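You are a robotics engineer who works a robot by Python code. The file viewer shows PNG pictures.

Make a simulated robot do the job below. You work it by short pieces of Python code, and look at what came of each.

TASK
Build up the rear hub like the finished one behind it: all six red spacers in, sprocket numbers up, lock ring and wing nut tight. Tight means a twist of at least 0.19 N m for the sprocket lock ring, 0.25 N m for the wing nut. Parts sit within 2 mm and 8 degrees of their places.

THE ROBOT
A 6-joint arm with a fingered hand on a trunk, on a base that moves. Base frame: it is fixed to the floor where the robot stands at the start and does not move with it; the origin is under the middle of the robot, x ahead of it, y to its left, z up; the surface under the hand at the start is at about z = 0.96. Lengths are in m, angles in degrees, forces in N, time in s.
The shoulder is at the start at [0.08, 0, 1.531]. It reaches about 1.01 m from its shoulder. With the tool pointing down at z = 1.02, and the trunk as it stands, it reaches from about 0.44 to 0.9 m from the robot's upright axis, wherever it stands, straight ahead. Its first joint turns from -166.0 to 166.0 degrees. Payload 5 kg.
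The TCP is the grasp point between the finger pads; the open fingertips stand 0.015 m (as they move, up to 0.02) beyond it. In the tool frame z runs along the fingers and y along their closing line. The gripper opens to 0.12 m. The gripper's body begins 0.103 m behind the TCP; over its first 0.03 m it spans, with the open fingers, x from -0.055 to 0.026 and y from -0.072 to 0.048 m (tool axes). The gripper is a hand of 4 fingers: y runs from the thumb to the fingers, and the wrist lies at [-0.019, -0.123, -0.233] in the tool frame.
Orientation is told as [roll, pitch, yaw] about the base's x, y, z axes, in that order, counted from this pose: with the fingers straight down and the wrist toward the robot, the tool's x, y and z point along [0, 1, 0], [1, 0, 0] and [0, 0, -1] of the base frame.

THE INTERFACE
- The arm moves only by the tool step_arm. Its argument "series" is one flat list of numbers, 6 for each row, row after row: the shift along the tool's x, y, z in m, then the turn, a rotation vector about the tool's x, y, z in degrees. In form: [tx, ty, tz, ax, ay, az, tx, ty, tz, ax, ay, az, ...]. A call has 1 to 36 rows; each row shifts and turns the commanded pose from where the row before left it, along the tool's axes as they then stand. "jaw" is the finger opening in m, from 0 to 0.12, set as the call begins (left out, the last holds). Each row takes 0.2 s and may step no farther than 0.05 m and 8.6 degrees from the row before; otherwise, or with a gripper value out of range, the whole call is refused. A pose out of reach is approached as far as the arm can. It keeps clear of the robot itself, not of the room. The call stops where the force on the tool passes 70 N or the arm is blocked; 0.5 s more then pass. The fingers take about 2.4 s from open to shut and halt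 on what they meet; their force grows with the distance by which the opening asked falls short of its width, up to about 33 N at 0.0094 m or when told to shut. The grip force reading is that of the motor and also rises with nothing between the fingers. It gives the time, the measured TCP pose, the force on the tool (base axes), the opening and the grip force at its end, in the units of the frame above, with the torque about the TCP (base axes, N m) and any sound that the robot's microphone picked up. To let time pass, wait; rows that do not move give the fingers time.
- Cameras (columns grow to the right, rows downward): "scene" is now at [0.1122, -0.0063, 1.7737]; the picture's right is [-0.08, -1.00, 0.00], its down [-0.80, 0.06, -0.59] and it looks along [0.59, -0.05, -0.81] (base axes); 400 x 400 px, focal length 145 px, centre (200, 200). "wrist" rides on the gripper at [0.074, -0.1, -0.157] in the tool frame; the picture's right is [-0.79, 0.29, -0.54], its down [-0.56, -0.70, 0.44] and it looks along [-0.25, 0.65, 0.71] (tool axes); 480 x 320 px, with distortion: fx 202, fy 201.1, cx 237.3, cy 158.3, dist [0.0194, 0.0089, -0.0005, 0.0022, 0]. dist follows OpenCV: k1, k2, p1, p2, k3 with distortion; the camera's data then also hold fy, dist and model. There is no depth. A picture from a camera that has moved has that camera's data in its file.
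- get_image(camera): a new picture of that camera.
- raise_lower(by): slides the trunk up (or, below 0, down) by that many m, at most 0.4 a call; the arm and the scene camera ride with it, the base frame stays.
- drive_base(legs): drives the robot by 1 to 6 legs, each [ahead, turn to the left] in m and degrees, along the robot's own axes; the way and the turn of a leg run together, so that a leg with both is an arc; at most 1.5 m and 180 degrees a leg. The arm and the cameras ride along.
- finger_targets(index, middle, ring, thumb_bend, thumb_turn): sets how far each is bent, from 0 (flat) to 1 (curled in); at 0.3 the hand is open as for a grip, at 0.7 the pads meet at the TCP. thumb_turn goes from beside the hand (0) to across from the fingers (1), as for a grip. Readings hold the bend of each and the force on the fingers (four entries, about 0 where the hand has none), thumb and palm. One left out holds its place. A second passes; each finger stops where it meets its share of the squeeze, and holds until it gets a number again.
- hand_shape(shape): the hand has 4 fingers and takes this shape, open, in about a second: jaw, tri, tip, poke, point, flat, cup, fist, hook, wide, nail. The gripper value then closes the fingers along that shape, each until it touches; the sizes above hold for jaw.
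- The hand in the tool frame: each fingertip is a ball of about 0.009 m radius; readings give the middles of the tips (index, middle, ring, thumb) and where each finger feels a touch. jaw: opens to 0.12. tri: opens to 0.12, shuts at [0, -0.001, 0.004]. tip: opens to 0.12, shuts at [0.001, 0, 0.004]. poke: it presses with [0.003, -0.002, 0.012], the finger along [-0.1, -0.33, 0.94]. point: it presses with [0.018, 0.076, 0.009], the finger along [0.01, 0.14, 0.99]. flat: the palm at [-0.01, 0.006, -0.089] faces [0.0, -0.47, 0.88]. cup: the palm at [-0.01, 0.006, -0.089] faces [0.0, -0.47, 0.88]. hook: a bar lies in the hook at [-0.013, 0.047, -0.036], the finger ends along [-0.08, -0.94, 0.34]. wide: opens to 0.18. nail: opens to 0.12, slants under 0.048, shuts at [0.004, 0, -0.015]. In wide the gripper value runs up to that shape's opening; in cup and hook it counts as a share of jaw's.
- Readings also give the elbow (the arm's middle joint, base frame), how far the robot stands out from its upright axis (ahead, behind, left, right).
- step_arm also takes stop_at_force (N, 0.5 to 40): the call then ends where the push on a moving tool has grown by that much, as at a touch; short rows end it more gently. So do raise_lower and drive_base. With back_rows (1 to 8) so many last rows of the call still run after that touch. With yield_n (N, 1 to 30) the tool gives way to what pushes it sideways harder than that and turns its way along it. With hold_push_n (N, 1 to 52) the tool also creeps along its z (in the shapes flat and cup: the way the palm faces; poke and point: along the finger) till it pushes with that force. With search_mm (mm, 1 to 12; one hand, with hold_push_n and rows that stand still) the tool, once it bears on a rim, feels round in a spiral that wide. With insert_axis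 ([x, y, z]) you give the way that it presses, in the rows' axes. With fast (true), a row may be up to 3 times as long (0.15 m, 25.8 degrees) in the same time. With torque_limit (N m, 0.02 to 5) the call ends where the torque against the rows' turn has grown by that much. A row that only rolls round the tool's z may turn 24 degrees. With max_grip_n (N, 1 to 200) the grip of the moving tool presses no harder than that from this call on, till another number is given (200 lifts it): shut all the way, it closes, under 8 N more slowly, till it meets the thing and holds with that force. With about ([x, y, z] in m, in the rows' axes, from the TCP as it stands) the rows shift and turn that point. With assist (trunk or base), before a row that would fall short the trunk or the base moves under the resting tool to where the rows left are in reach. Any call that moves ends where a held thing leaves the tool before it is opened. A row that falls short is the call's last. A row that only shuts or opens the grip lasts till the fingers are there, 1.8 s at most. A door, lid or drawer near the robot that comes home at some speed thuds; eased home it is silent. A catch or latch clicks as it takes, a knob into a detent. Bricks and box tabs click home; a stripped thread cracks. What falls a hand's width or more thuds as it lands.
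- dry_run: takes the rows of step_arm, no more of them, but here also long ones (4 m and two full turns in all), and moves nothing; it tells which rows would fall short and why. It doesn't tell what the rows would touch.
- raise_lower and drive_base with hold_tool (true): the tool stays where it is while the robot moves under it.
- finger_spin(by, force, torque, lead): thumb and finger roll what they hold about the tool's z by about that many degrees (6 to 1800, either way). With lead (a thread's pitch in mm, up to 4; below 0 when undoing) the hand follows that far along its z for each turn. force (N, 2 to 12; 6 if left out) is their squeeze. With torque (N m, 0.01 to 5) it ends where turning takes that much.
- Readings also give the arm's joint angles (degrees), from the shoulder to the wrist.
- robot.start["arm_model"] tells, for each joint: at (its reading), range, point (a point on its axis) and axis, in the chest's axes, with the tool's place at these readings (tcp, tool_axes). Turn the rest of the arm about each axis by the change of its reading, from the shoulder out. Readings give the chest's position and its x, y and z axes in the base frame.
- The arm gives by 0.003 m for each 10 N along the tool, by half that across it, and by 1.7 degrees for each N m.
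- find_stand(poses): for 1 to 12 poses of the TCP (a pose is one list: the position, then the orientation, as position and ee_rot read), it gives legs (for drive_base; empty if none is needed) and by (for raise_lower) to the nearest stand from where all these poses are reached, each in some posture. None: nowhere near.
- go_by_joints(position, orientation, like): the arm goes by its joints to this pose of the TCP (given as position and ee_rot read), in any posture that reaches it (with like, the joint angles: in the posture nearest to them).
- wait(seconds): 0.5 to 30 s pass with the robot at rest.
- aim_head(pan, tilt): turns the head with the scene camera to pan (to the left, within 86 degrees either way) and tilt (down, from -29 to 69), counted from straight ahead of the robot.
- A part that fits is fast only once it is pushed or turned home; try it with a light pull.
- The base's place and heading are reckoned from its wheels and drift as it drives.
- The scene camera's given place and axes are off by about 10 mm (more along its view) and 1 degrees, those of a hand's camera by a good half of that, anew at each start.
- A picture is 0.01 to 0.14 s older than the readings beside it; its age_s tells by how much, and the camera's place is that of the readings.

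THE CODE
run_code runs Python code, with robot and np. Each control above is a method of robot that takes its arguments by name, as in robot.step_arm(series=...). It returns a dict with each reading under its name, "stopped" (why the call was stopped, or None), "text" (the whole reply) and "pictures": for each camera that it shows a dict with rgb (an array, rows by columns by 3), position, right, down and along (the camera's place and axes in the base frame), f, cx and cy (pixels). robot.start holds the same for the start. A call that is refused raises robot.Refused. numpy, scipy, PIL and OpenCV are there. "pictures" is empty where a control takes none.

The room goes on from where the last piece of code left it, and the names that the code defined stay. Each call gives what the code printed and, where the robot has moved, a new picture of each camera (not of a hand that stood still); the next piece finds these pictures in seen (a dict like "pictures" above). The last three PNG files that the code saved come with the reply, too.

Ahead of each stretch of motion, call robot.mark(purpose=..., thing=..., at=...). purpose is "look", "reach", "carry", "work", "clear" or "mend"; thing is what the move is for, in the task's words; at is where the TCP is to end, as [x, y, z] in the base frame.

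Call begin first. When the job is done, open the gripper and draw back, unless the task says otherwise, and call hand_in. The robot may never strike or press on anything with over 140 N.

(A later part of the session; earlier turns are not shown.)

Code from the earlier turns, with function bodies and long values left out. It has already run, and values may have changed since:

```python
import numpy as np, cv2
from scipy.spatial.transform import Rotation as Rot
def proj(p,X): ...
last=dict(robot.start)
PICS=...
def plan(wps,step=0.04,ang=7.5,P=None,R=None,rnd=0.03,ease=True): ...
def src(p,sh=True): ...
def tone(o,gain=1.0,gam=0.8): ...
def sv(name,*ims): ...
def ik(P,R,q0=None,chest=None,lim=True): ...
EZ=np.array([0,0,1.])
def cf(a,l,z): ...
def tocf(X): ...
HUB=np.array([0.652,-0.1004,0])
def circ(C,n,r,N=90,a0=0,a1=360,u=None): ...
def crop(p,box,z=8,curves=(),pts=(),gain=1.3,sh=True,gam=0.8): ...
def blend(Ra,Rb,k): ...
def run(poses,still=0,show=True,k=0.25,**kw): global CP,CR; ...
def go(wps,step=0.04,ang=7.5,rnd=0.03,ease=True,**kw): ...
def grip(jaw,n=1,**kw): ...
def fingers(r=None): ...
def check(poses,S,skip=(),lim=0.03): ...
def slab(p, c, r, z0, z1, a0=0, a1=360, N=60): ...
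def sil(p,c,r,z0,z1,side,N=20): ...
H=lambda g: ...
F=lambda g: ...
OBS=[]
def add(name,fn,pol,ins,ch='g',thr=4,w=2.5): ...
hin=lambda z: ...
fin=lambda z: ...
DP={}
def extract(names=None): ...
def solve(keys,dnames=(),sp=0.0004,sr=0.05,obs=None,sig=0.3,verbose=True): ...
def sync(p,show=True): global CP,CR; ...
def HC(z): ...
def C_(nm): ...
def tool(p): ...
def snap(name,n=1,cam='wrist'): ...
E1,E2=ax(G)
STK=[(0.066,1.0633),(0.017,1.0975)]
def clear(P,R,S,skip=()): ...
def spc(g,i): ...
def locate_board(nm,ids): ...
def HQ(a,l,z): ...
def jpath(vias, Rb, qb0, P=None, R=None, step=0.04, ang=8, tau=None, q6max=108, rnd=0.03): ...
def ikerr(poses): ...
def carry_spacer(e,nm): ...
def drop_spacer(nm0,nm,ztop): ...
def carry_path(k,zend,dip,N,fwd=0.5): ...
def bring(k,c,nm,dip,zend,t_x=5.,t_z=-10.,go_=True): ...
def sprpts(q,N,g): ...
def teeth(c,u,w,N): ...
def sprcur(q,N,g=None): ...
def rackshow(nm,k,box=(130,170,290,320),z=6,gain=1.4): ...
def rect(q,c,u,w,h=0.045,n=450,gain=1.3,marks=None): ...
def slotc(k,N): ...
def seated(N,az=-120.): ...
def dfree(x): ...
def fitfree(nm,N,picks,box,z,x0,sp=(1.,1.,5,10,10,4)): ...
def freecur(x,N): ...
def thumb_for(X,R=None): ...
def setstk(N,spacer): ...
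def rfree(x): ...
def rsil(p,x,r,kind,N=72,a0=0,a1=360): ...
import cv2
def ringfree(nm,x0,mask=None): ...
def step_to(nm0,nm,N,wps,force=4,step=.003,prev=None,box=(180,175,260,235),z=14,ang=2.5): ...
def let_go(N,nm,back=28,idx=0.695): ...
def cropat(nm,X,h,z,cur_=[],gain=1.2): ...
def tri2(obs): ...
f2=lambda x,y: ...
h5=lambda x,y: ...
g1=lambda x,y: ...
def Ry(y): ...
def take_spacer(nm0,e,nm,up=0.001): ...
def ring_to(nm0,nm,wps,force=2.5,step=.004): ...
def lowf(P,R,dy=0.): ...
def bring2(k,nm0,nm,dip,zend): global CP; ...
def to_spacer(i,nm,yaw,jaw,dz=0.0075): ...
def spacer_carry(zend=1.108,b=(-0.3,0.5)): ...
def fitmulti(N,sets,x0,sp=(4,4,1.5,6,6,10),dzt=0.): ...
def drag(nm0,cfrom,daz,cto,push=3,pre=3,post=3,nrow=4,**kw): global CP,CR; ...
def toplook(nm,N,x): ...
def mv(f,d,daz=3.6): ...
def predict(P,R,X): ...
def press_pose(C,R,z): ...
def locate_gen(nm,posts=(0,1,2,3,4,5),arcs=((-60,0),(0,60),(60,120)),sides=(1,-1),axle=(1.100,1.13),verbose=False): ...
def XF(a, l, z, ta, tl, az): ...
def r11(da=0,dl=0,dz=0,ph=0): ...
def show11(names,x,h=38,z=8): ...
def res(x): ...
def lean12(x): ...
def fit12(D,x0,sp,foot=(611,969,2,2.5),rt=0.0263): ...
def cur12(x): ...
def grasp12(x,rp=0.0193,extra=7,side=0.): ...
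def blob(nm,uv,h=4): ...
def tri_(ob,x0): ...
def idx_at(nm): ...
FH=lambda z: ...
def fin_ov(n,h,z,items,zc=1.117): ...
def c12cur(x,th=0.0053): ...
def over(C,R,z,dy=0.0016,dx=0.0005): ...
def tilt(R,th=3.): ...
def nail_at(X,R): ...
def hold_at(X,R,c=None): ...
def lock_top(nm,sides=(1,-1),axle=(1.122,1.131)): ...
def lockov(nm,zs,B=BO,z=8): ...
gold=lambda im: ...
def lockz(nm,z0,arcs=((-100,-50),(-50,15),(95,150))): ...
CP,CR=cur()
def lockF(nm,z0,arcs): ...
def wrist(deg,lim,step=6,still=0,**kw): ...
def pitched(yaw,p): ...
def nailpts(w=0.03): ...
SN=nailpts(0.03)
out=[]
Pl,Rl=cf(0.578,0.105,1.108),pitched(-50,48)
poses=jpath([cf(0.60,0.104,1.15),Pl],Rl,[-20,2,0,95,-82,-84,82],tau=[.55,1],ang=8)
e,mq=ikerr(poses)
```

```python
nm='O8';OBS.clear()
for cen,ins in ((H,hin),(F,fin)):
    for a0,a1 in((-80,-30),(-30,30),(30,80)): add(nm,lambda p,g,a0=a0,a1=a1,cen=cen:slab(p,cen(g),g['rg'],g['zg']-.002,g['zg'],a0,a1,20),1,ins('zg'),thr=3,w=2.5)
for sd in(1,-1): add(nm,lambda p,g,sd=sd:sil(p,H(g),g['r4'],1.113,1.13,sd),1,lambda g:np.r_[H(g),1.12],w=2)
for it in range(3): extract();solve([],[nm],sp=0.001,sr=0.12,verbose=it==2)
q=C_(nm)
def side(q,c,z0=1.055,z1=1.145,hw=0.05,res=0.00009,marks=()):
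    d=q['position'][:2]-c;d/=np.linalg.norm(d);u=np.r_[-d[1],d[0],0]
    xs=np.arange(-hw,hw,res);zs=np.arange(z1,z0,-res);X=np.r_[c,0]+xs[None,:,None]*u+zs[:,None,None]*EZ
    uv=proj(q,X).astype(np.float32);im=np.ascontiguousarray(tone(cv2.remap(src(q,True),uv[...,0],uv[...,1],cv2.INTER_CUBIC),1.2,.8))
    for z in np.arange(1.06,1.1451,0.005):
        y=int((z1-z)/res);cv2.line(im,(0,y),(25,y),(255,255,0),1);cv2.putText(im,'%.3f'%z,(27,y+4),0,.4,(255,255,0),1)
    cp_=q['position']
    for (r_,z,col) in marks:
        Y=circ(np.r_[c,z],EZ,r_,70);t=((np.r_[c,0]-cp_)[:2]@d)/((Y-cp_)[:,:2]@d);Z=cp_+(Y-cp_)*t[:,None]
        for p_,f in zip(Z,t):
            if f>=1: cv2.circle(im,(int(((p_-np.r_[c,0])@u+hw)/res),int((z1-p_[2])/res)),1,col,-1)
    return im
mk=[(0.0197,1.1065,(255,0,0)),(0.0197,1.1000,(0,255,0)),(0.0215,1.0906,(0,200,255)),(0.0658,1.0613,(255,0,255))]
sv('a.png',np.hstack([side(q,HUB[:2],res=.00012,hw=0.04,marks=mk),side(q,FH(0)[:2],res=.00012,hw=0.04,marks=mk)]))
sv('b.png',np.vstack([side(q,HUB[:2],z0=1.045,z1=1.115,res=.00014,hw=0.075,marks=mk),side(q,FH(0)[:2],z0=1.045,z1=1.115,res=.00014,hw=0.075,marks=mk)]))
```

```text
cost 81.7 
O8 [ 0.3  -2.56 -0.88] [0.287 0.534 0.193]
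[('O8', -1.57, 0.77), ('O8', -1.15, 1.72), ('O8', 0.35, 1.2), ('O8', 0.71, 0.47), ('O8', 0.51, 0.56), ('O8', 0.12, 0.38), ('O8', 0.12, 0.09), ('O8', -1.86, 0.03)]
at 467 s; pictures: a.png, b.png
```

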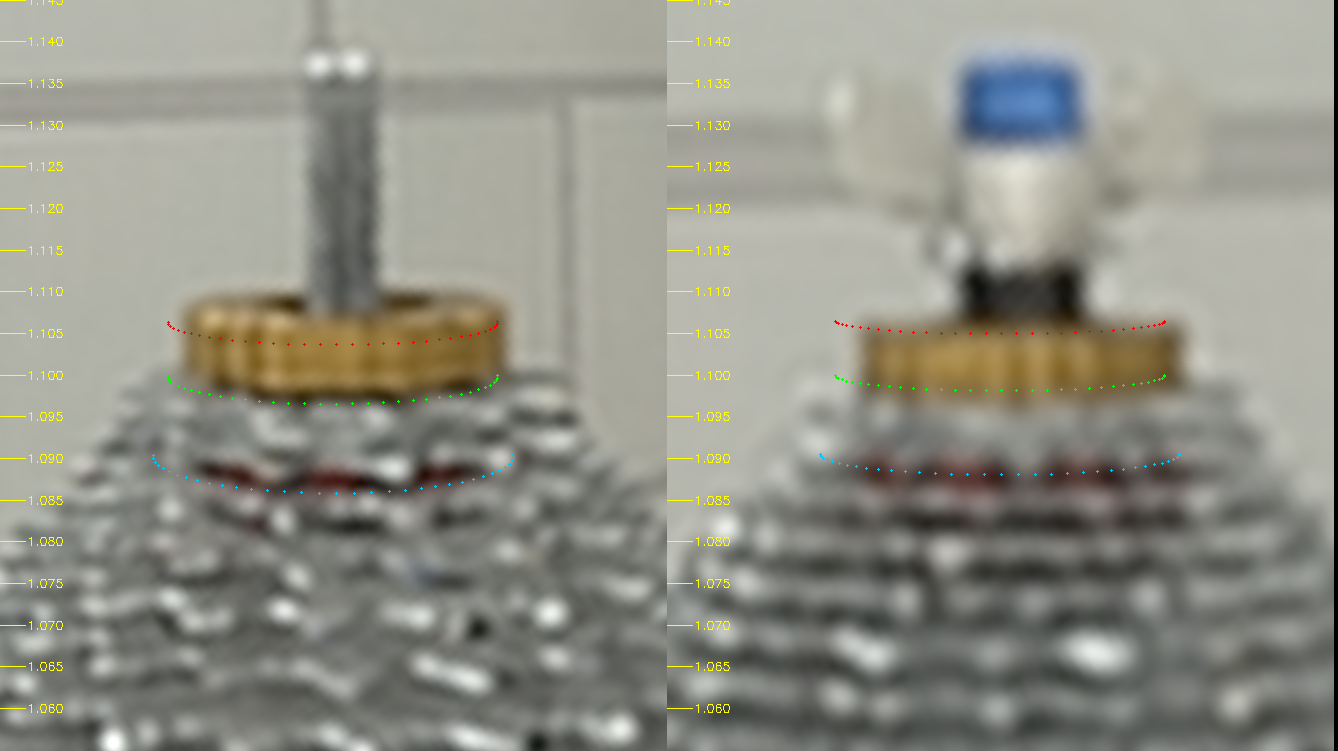

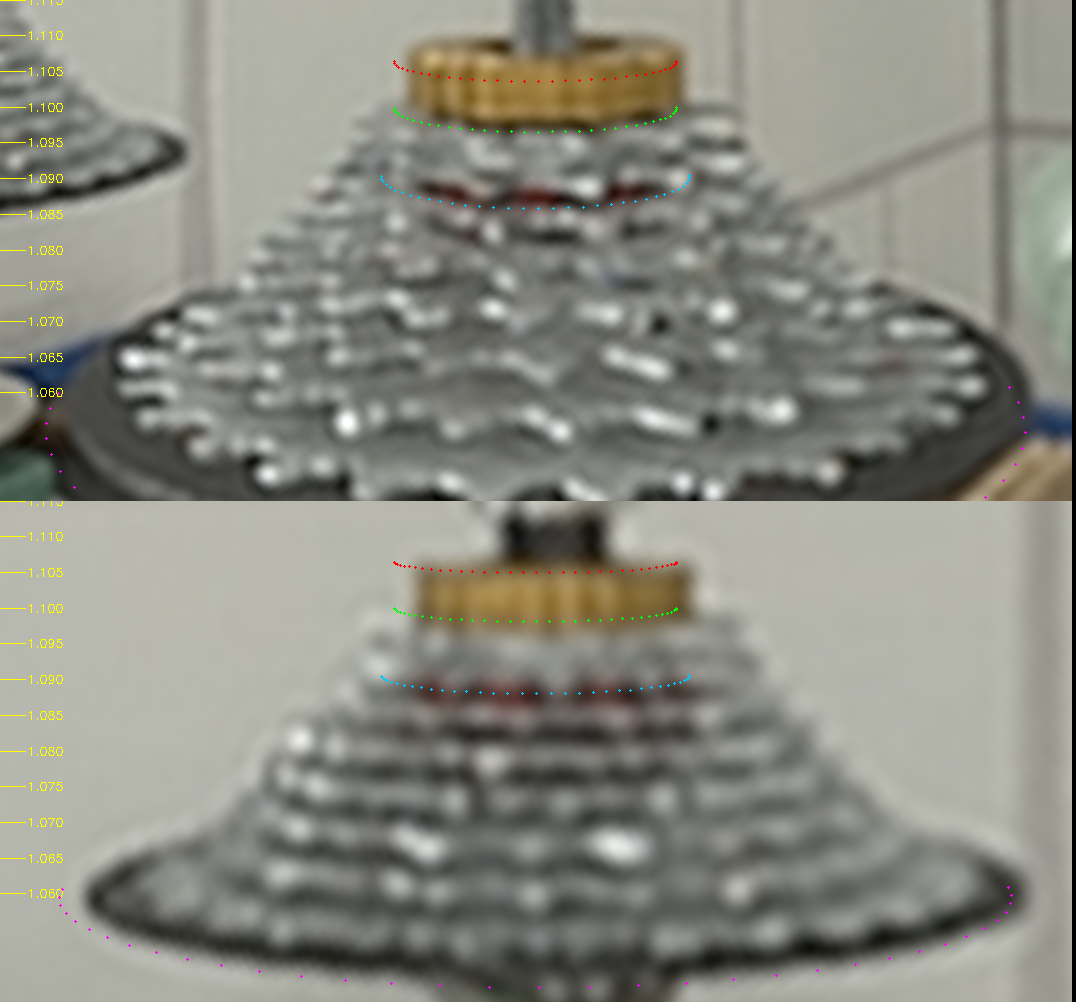

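```python
SV=cf(0.6491,0.2522,0.9887);WS=cf(0.6859,0.2425,0.9683)
def two(names,X,cs,h,z=None,gain=1.3):
    ims=[cv2.resize(cropat(n,X,hh,400/(2*hh),cs,gain=gain),(400,400)) for n,hh in zip(names,h)]
    return np.vstack([np.hstack(ims[:3]),np.hstack(ims[3:6])])
cs=[circ(SV,EZ,.0075,40),circ(SV,EZ,.0052,30),circ(SV-EZ*.0222,EZ,.0075,40)]
sv('a.png',two(['F1','N4','N7','N1','O1','O7'],SV-EZ*.01,cs,[22,22,22,13,14,16]))
cs=[circ(WS,EZ,.0125,40),circ(WS,EZ,.0055,30)]
sv('b.png',two(['F1','G1','N7','N1','O1','O7'],WS,cs,[20,18,18,13,14,16]))
```

```text
at 467 s; pictures: a.png, b.png
```

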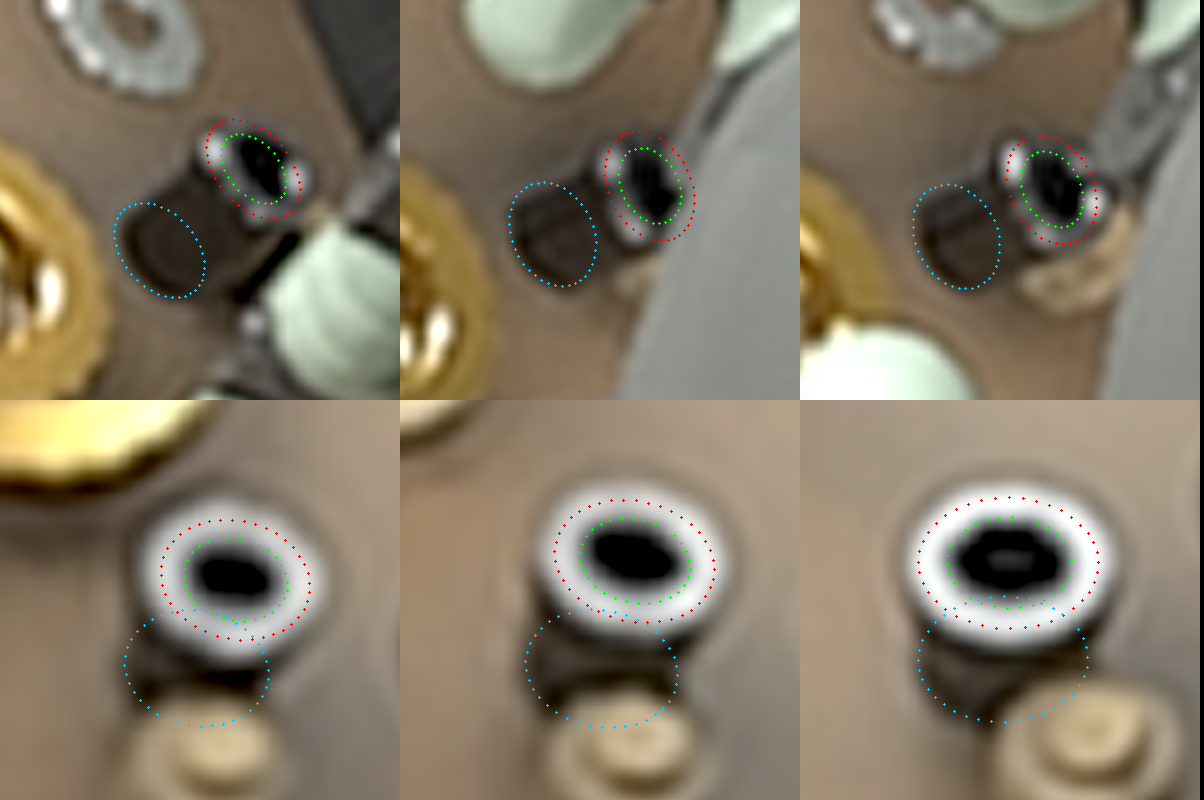

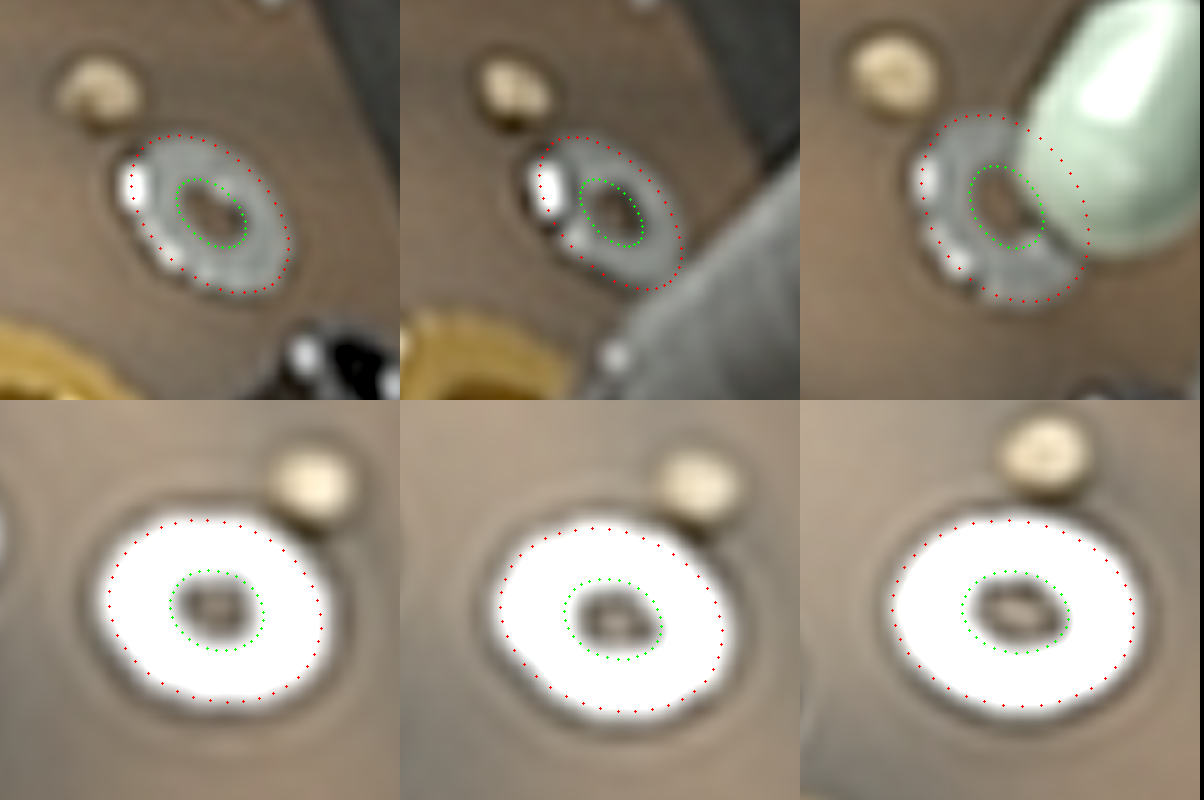

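```python
DP.pop('O8',None);sync(PICS['O8'])
SV=cf(0.6491,0.2526,0.9887)
NP=np.array([0.0030,0.0004,-0.0105])
RS_=tilt(Ry(-22));Ts=nail_at(SV-EZ*0.005,RS_)
poses=jpath([cf(0.585,0.17,1.105),cf(0.63,0.245,1.07),Ts+EZ*0.022],RS_,[-14,22,0,78,-28,-80,58],tau=[.4,.9,1],ang=8,step=0.035)
check(poses,nailpts(0.028),skip=('board',));e,mq=ikerr(poses);print(e,mq)
if e<0.5 and mq<114.3:
    robot.mark(purpose='reach',thing='sleeve',at=list(Ts))
    r=run(poses,jaw=0.028);fingers()
    snap('P1',12);locate_board('P1',range(6));q=C_('P1')
    cs=[circ(SV,EZ,.0077,40),circ(SV,EZ,.0052,30),circ(SV-EZ*.0222,EZ,.0077,40)]
    sv('a.png',cropat('P1',SV,45,11,cs,gain=1.3))
```

```text
cam-pose minus cmd [-1.13  1.68  0.37] [-0.32 -0.1  -0.01]
rows 10 near: {'stack': (0.025, 9)} ik err 0.0 q end [-11.  19.   0.  85. -27. -77.  51.] max dq [3. 2. 0. 5. 9. 6. 7.]
1.4266386973432348e-11 93.86989219528637
t 469.9 cf [0.6498 0.2508 0.9958] rpy [3.2, 0.2, -40.3] err mm [ 2.  -0.3  0.7] [ 0.3  0.  -0.5] F [-1.0, -0.6, -0.1] T [0.02, -0.04, -0.03] w 0.0276 g 0.0 stop: None
   bend: [0.71, 0.93, 0.95, 0.48, 1.0]
   finger forces: [0.0, 0.0, 0.0, 0.1, 0.0, 0.1]
   fingertips: [[0.0038, 0.0232, -0.0135], [-0.0116, -0.0042, -0.0555], [-0.0338, -0.008, -0.0657], [0.0024, -0.0245, -0.0158]]
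   joint angles: [-10.6, 19.3, 0.0, 84.2, -26.5, -77.6, 51.7]
P1 pose corr [ 0.22 -0.51 -0.65] [-0.   -0.01  0.07]
at 470 s; pictures: scene, wrist, a.png
```

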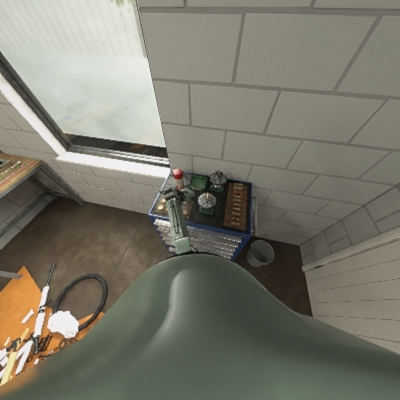

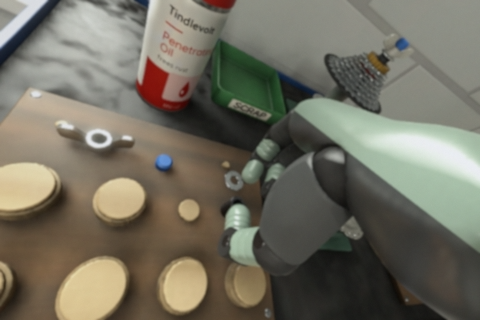

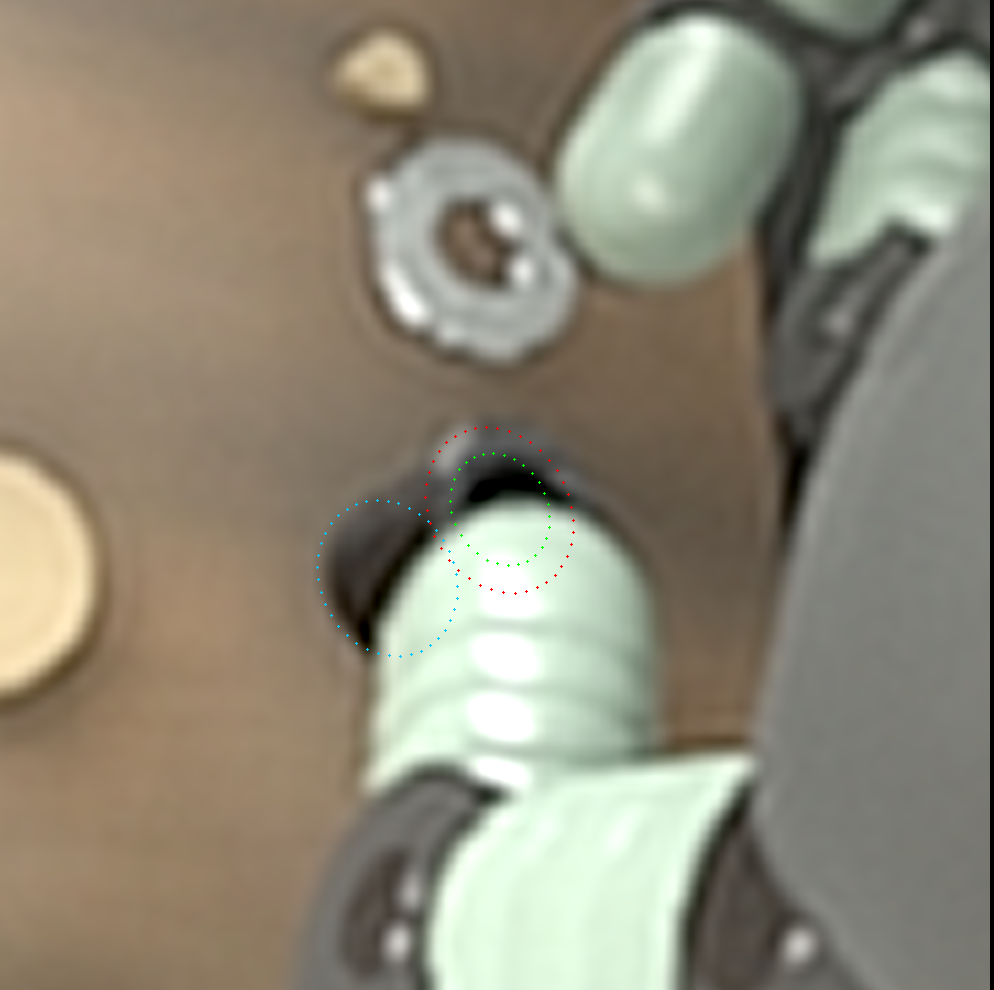

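```python
sync(PICS['P1']);SV=cf(0.6491,0.2521,0.9887)
Ts=nail_at(SV-EZ*0.009,RS_)
r=go([(Ts+EZ*0.012,RS_),(Ts,RS_)],step=0.008,rnd=0.003,stop_at_force=2.5);fingers()
snap('P2',12);locate_board('P2',range(6));q=C_('P2');P,R=tool(q);print('sleeve top in tool',(R.T@(SV-P)*1000).round(2),'pinch level',(R.T@(SV-EZ*.009-P)*1000).round(2))
cs=[circ(SV,EZ,.0077,40),circ(SV,EZ,.0052,30),circ(SV-EZ*.0222,EZ,.0077,40)]
sv('a.png',cropat('P2',SV,35,14,cs,gain=1.3))
```

```text
cam-pose minus cmd [ 1.19  0.73 -0.82] [ 0.19 -0.03 -0.26]
t 471.4 cf [0.6492 0.2486 0.9695] rpy [3.2, 0.1, -39.8] err mm [ 0.9 -1.7  0.4] [ 0.2 -0.1  0. ] F [0.5, 0.0, 0.4] T [0.01, -0.01, 0.02] w 0.0276 g 0.1 stop: None
   bend: [0.71, 0.93, 0.95, 0.48, 1.0]
   finger forces: [0.1, 0.0, 0.0, 0.0, 0.0, 0.0]
   fingertips: [[0.0038, 0.0232, -0.0135], [-0.0116, -0.0042, -0.0555], [-0.0338, -0.008, -0.0657], [0.0024, -0.0245, -0.0158]]
   joint angles: [-10.4, 18.5, 0.0, 81.0, -26.7, -73.6, 52.9]
P2 pose corr [-0.09 -0.43 -1.26] [0.   0.01 0.11]
sleeve top in tool [  4.42  -0.23 -20.12] pinch level [  3.91  -0.21 -11.13]
at 471 s; pictures: scene, wrist, a.png
```

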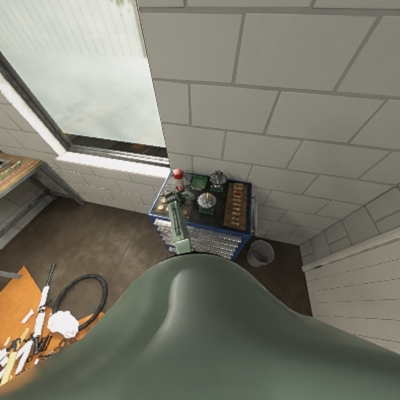

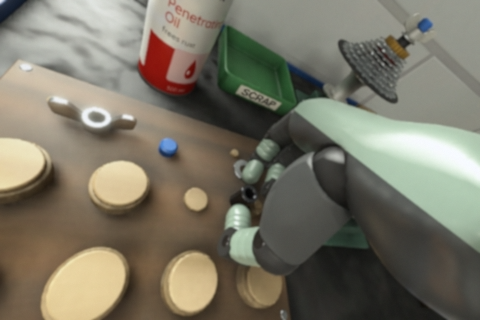

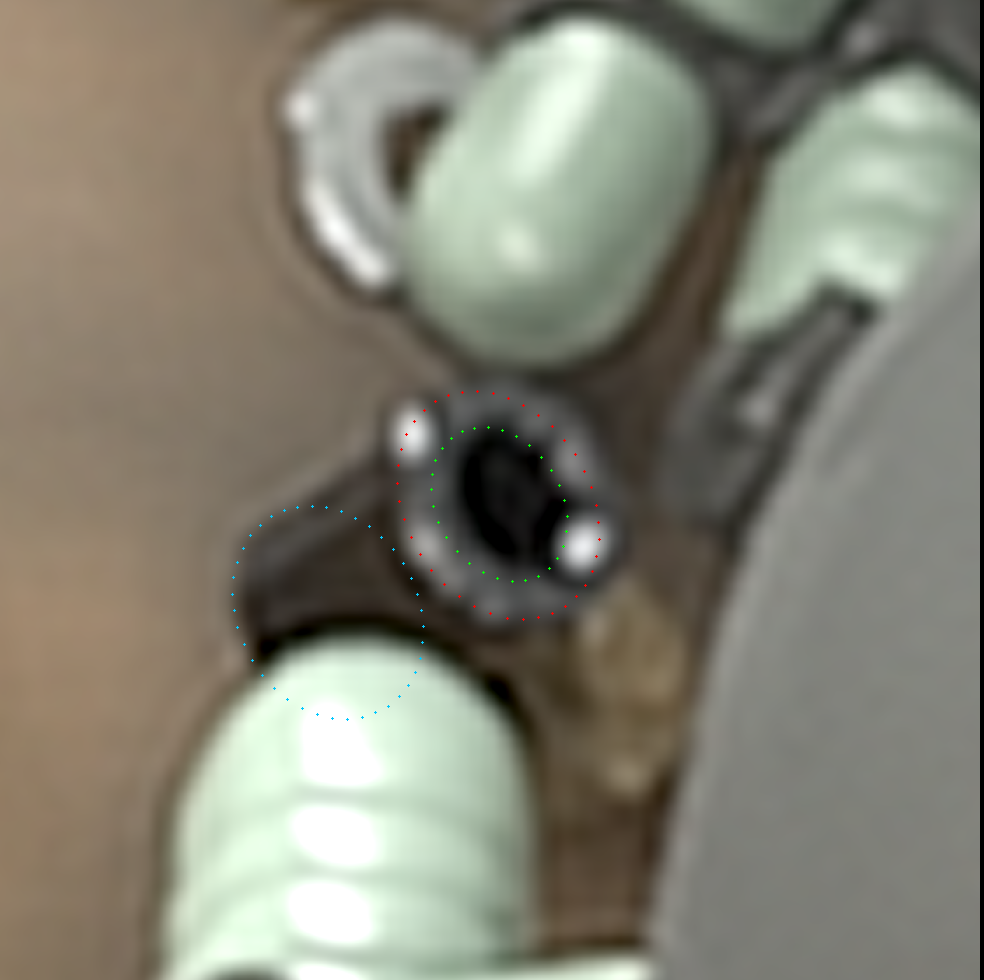

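```python
sync(PICS['P2']);SCtop=R.T@(SV-P)+[-0.0003,0.0002,0];SCax=R.T@EZ
r=grip(0.0,n=3,max_grip_n=7);fingers()
ft=np.array(last['fingertips'])
if last['finger forces'][0]>2:
    robot.mark(purpose='carry',thing='sleeve',at=list(HC(1.104)))
    r=run(plan([(CP+EZ*0.03,CR)],0.01,P=CP,R=CR,ease=False));fingers()
snap('P3',16);locate_board('P3',range(6));q=C_('P3');P,R=tool(q)
def sleeve_cur(q):
    P,R=tool(q);t=P+R@SCtop;ax=R@SCax;return [circ(t,ax,.0077,40),circ(t,ax,.0052,30),circ(t-ax*.0222,ax,.0077,40)]
BS=(222,168,272,218)
sv('a.png',crop(q,BS,19,sleeve_cur(q),gain=1.4))
```

```text
cam-pose minus cmd [-0.29 -0.58 -0.8 ] [ 0.19 -0.06  0.15]
t 473.3 cf [0.6492 0.2486 0.9695] rpy [3.3, 0.1, -39.8] err mm [ 0.9 -0.7  1.1] [ 0.  -0.  -0.1] F [-0.8, -0.4, -0.1] T [-0.02, 0.03, 0.0] w 0.0109 g 7.4 stop: None
   bend: [0.74, 0.99, 1.0, 0.48, 1.0]
   finger forces: [5.4, 0.0, 0.0, 0.0, 5.4, 0.1]
   fingertips: [[0.005, 0.0135, -0.0154], [-0.0109, -0.0041, -0.0665], [-0.0328, -0.0071, -0.0752], [0.0029, -0.0179, -0.018]]
   touch: [[0.0032, 0.0062, -0.0139], -, -, [0.002, -0.01, -0.0167]]
   joint angles: [-10.4, 18.5, 0.0, 81.0, -26.7, -73.6, 52.9]
t 474.6 cf [0.6494 0.2494 1.001 ] rpy [3.3, 0.1, -39.8] err mm [ 1.3 -0.   2.6] [ 0.  -0.  -0.1] F [0.2, 1.2, -0.1] T [-0.03, 0.0, -0.04] w 0.0108 g 7.1 stop: None
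   bend: [0.74, 1.0, 1.0, 0.48, 1.0]
   finger forces: [5.4, 0.0, 0.0, 0.0, 5.3, 0.1]
   fingertips: [[0.005, 0.0135, -0.0154], [-0.0108, -0.0016, -0.0683], [-0.032, -0.0048, -0.0776], [0.0029, -0.0179, -0.018]]
   touch: [[0.0025, 0.0065, -0.0145], -, -, [0.0021, -0.0098, -0.0174]]
   joint angles: [-10.4, 19.0, 0.0, 85.4, -26.2, -78.0, 50.8]
P3 pose corr [ 0.38 -0.82 -0.53] [-0.02 -0.01  0.08]
at 475 s; pictures: scene, wrist, a.png
```

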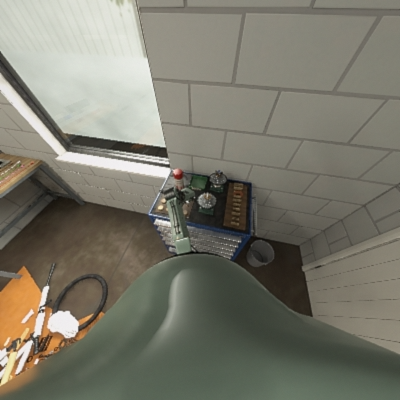

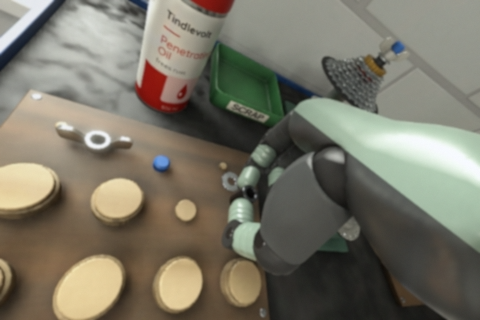

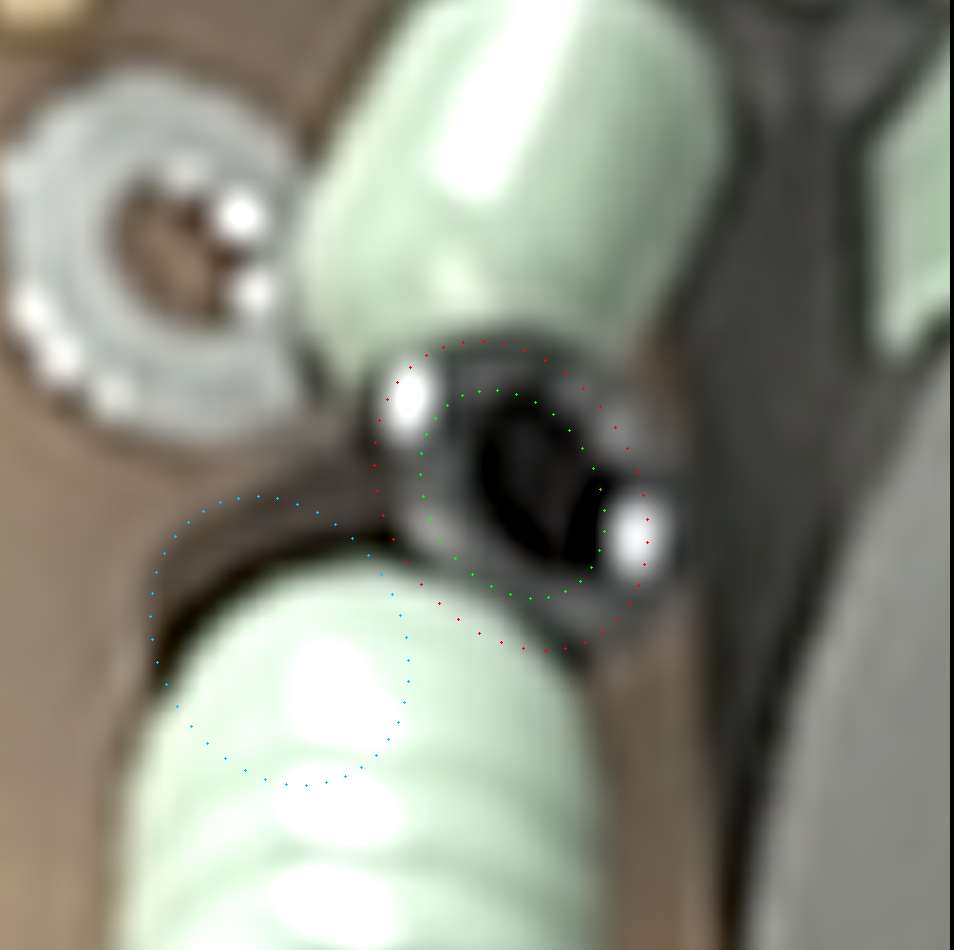

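```python
sync(PICS['P3'])
SB=SCtop-SCax*0.0217;print(SB)
RH_=tilt(Ry(25))
P1,_=hold_at(HQ(-0.3,0.5,1.155),RH_,SB);a=CP.copy();d=(P1-a)*[1,1,0];d/=np.linalg.norm(d)
poses=plan([(a+EZ*0.10+d*0.015,blend(CR,RH_,0.3)),(P1-d*0.06+EZ*0.004,blend(CR,RH_,0.85)),(P1,RH_)],0.035,8,P=a,R=CR,rnd=0.025)
n=len(poses)
poses+=plan([hold_at(HQ(-0.3,0.5,1.1405),RH_,SB)],0.007,P=P1,R=RH_)
check(poses[:n],np.vstack([nailpts(0.012),np.r_[SB-[0,0,.007],.008]]),skip=('board',));e,mq=ikerr(poses);print(e,mq)
def axle_loc(nm,zl=1.1072,sides=(-1,),axle=(1.110,1.128)):
    OBS.clear()
    for sd in sides: add(nm,lambda p,g,sd=sd:sil(p,H(g),g['r4'],axle[0],axle[1],sd),-1,lambda g:np.r_[H(g),1.12],w=2)
    for a0,a1 in ((-120,-60),(-60,0),(0,60)): add(nm,lambda p,g,a0=a0,a1=a1:slab(p,H(g),g['rg'],g['zg']-.002,g['zg'],a0,a1,22),0,hin('zg'),thr=1.5,w=2.5)
    for a0,a1 in((-130,-70),(-70,0),(0,40)): add(nm,lambda p,g,a0=a0,a1=a1:slab(p,H(g),0.0196,zl-.0058,zl-.0007,a0,a1,20),-1,lambda g:np.r_[H(g),1.104],gold,3,2.5)
    for i in range(6): add(nm,lambda p,g,i=i:circ(np.r_[spc(g,i),g['spz']],EZ,g['spr'],30),-1,lambda g,i=i:np.r_[spc(g,i),0.981],lambda im:im[...,1],4,2)
    for it in range(3): extract();solve([],[nm],sp=0.0009,sr=0.1,verbose=it==2)
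def rel(nm,c):
    P,R=tool(C_(nm));X_=P+R@c;o=(X_-HC(X_[2]))@np.c_[E1,E2]*1000;print('off axis (along,lat) mm',o.round(2),'z',X_[2].round(4));return o,X_[2]
if e<0.5 and mq<114.3:
    r=run(poses);fingers()
    snap('P4',20);axle_loc('P4');rel('P4',SB);q=C_('P4')
    sv('a.png',crop(q,(192,170,267,230),14,sleeve_cur(q)+[circ(HC(1.1365),EZ,.0045,30),circ(HC(1.107),EZ,.0195,60)],gain=1.3))
```

```text
cam-pose minus cmd [ 0.38  0.69 -0.03] [ 0.1  -0.03 -0.05]
[0.0029 0.     0.0015]
rows 9 near: {'hub': (0.024, 8), 'stack': (0.025, 0)} ik err 0.0 q end [ 18.  23.   0. 107.  17. -97. -17.] max dq [ 5.  1.  0.  6.  8.  3. 11.]
1.589216623367416e-11 96.64331769040444
t 477.6 cf [0.6529 0.0999 1.1428] rpy [2.9, 0.3, 7.0] err mm [ 0.7 -1.5  0.9] [-0.1  0.3 -0.2] F [-0.4, 0.0, -0.6] T [-0.01, -0.03, 0.01] w 0.0107 g 7.1 stop: None
   bend: [0.74, 1.0, 1.0, 0.48, 1.0]
   finger forces: [5.4, 0.0, 0.0, 0.0, 5.1, 0.0]
   fingertips: [[0.005, 0.0135, -0.0154], [-0.0108, -0.0016, -0.0683], [-0.032, -0.0048, -0.0776], [0.004, -0.0184, -0.0177]]
   touch: [[0.0043, 0.0059, -0.0137], -, -, [0.0033, -0.01, -0.0175]]
   joint angles: [18.2, 22.1, 0.0, 106.2, 17.0, -95.1, -17.7]
cost 29.5 
P4 [-1.17 -0.54 -0.23] [-0.002  0.112  0.118]
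[('P4', -0.19, 0.36), ('P4', -0.41, 0.2), ('P4', -0.3, 0.41), ('P4', 0.1, 0.44), ('P4', -0.01, 0.11), ('P4', 0.09, 0.2), ('P4', -0.09, 0.31), ('P4', -0.49, 0.62), ('P4', -0.36, 0.22), ('P4', -0.29, 0.38), ('P4', -0.5, 0.49), ('P4', -0.2, 0.34), ('P4', -0.35, 0.48)]
off axis (along,lat) mm [ 1.22 -0.17] z 1.1406
at 478 s; pictures: scene, wrist, a.png
```

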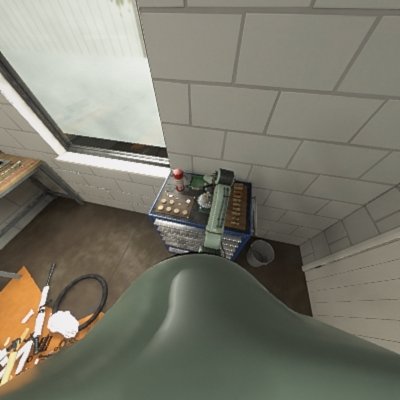

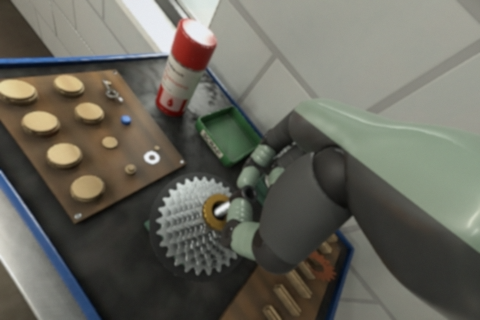

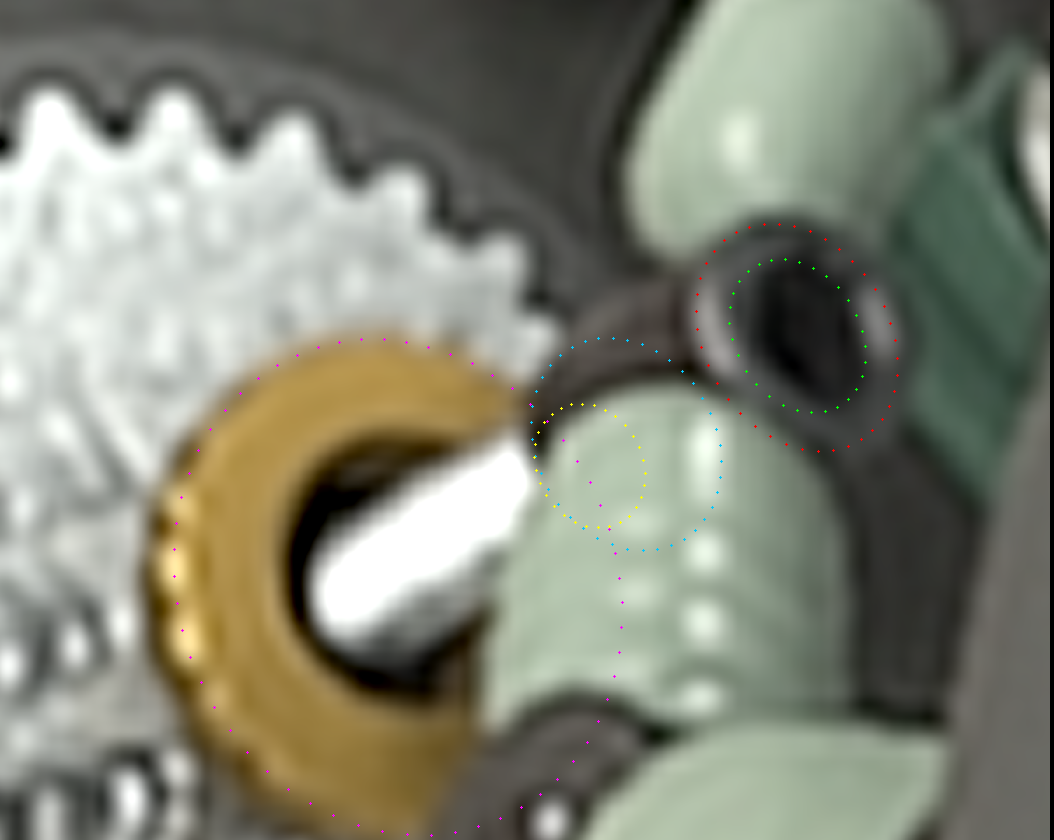

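```python
SB=SB+[0.0005,0,0];SCtop=SCtop+[0.0003,0,0]
sync(PICS['P4'])
r=go([hold_at(HQ(-0.2,0.1,1.1385),RH_,SB),hold_at(HQ(-0.2,0.1,1.128),RH_,SB)],step=0.0012,rnd=0.0005,ease=False,stop_at_force=1.5);fingers()
snap('P5',20);axle_loc('P5',axle=(1.110,1.122));rel('P5',SB);q=C_('P5')
sv('a.png',crop(q,(197,168,272,228),14,sleeve_cur(q)+[circ(HC(1.1365),EZ,.0045,30),circ(HC(1.107),EZ,.0195,60)],gain=1.3))
```

```text
cam-pose minus cmd [ 1.09 -0.73 -0.12] [-0.13  0.42 -0.02]
t 479.3 cf [0.6528 0.1004 1.139 ] rpy [2.8, 0.0, 7.0] err mm [ 0.6 -0.   9.6] [-0.2 -0.  -0.2] F [-0.3, 0.1, -0.1] T [-0.02, -0.01, -0.02] w 0.0108 g 7.2 stop: stopped in row 6: the force on the tool changed by as much as was asked; the commanded pose now lies on the row's line, as far along as the tool got
   bend: [0.74, 1.0, 1.0, 0.48, 1.0]
   finger forces: [5.9, 0.0, 0.0, 0.0, 5.2, 0.0]
   fingertips: [[0.005, 0.0135, -0.0154], [-0.0108, -0.0016, -0.0683], [-0.032, -0.0048, -0.0776], [0.004, -0.0184, -0.0177]]
   touch: [[0.004, 0.0067, -0.0123], -, -, [0.0023, -0.0099, -0.0168]]
   joint angles: [18.3, 21.4, 0.0, 106.5, 17.2, -94.2, -18.0]
cost 29.3 
P5 [ 0.17 -1.78 -0.33] [-0.03   0.026  0.101]
[('P5', -0.14, 0.22), ('P5', -0.5, 0.15), ('P5', -0.2, 0.58), ('P5', -0.1, 0.57), ('P5', -0.1, 0.15), ('P5', 0.09, 0.18), ('P5', -0.0, 0.35), ('P5', -0.35, 0.55), ('P5', -0.3, 0.23), ('P5', -0.24, 0.32), ('P5', -0.5, 0.41), ('P5', -0.25, 0.32), ('P5', -0.4, 0.42)]
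off axis (along,lat) mm [-0.47 -0.23] z 1.1372
at 479 s; pictures: scene, wrist, a.png
```

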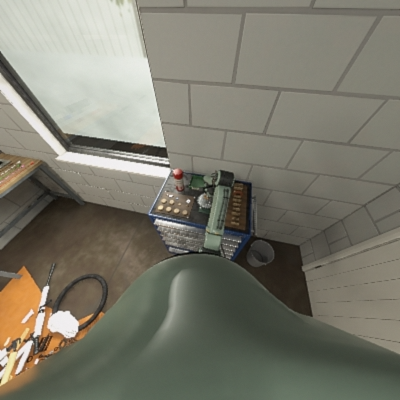

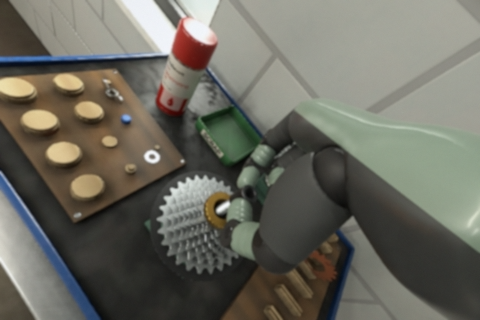

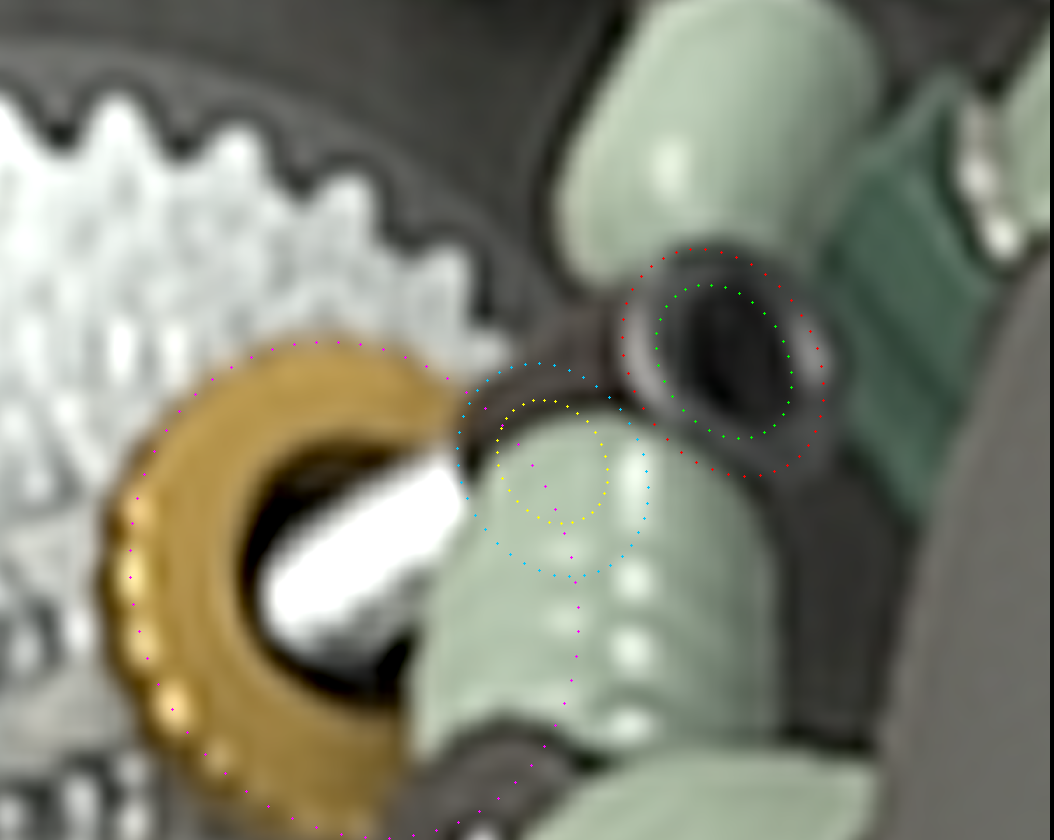

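```python
def axview(nm,z0=1.095,z1=1.175,hw=0.022,res=0.00008,gain=1.3,rs=(0.0047,0.0077)):
    q=C_(nm);c=HUB[:2];d=q['position'][:2]-c;d/=np.linalg.norm(d);u=np.r_[-d[1],d[0],0]
    xs=np.arange(-hw,hw,res);zs=np.arange(z1,z0,-res);X=np.r_[c,0]+xs[None,:,None]*u+zs[:,None,None]*EZ
    uv=proj(q,X).astype(np.float32);im=np.ascontiguousarray(tone(cv2.remap(src(q,True),uv[...,0],uv[...,1],cv2.INTER_CUBIC),gain,.8))
    for r_,col in zip((0,)+tuple(rs),((255,0,0),(0,255,0),(0,200,255))):
        for s in(1,-1):
            for y in range(0,im.shape[0],10): cv2.circle(im,(int((hw+s*r_)/res),y),1,col,-1)
    for z in np.arange(1.06,1.18,0.005):
        y=int((z1-z)/res);cv2.line(im,(0,y),(15,y),(255,255,0),1);cv2.putText(im,'%.3f'%z,(17,y+4),0,.4,(255,255,0),1)
    print('right in view =',(u@np.c_[E1,E2]).round(2),'toward camera =',(np.r_[d,0]@np.c_[E1,E2]).round(2))
    return im
sv('a.png',np.hstack([axview('P4'),axview('P5')]))
```

```text
right in view = [-0.15 -0.99] toward camera = [-0.99  0.15]
right in view = [-0.14 -0.99] toward camera = [-0.99  0.14]
at 479 s; pictures: a.png
```

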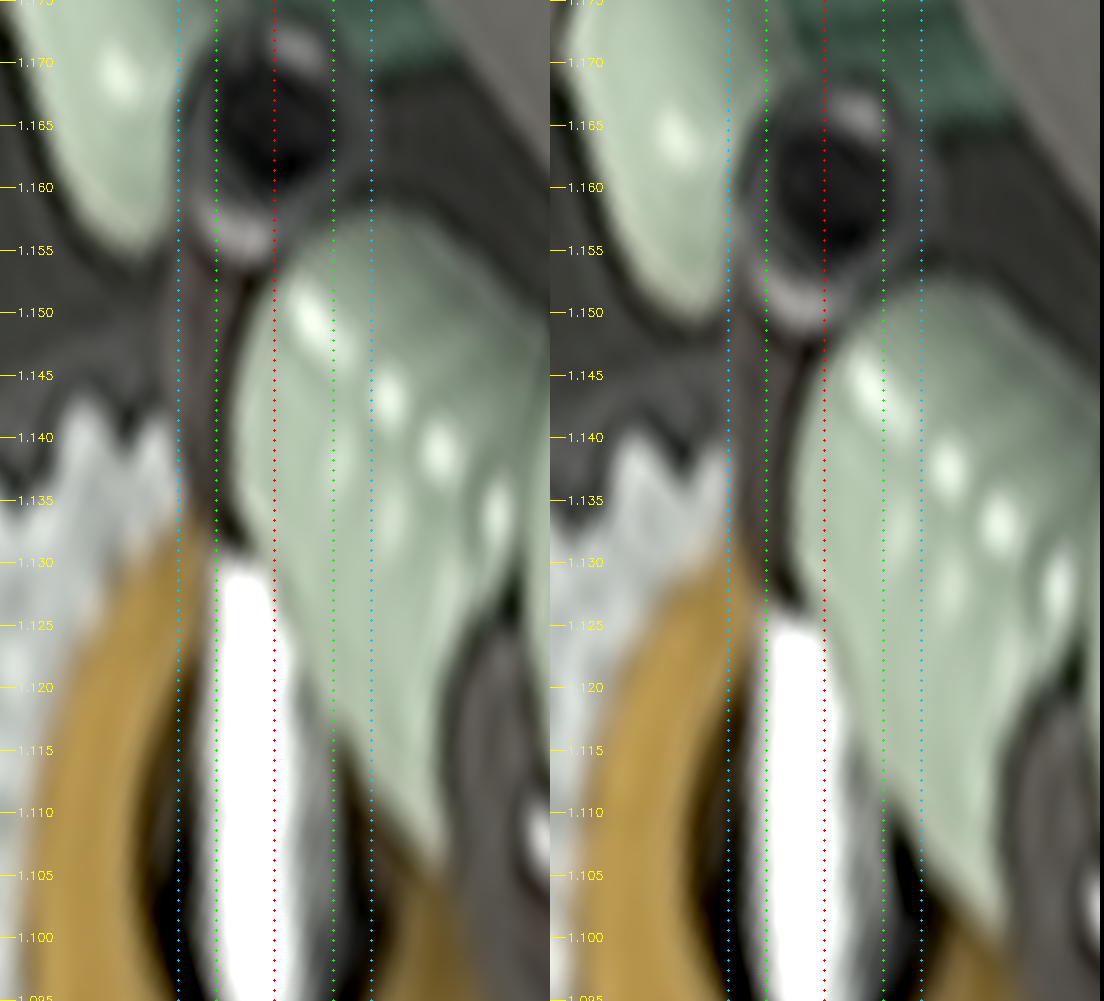

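```python
sync(PICS['P5'])
P0=CP.copy();dv=E1*0.0019+E2*0.0002
r=run([(P0+dv*f,CR) for f in (0,.25,.5,.75,1)],still=3,hold_push_n=1.5);fingers()
snap('P6',20);axle_loc('P6',axle=(1.110,1.118));rel('P6',SB);q=C_('P6')
sv('a.png',axview('P6'))
```

```text
cam-pose minus cmd [-0.99 -0.18 -0.43] [ 0.01 -0.05  0.13]
t 481.0 cf [0.6535 0.1011 1.1388] rpy [2.8, 0.0, 7.0] err mm [0.  1.1 0.2] [-0.   0.  -0.1] F [-0.3, 0.5, -1.7] T [0.0, 0.0, 0.0] w 0.0107 g 6.4 stop: None
   bend: [0.74, 1.0, 1.0, 0.48, 1.0]
   finger forces: [5.5, 0.0, 0.0, 0.0, 5.2, 0.0]
   fingertips: [[0.005, 0.0135, -0.0154], [-0.0108, -0.0016, -0.0683], [-0.032, -0.0048, -0.0776], [0.004, -0.0184, -0.0177]]
   touch: [[0.0038, 0.0057, -0.0145], -, -, [0.0026, -0.0102, -0.0173]]
   joint angles: [18.3, 21.4, 0.0, 106.2, 17.1, -93.9, -18.1]
cost 28.6 
P6 [ 0.75 -0.62 -0.3 ] [ 0.02  -0.006  0.108]
[('P6', -0.21, 0.09), ('P6', -0.49, 0.16), ('P6', -0.2, 0.58), ('P6', -0.05, 0.59), ('P6', 0.01, 0.18), ('P6', 0.1, 0.23), ('P6', -0.05, 0.22), ('P6', -0.4, 0.64), ('P6', -0.3, 0.22), ('P6', -0.3, 0.45), ('P6', -0.44, 0.36), ('P6', -0.21, 0.29), ('P6', -0.41, 0.48)]
off axis (along,lat) mm [ 0.64 -0.15] z 1.135
right in view = [-0.14 -0.99] toward camera = [-0.99  0.14]
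at 481 s; pictures: scene, wrist, a.png
```

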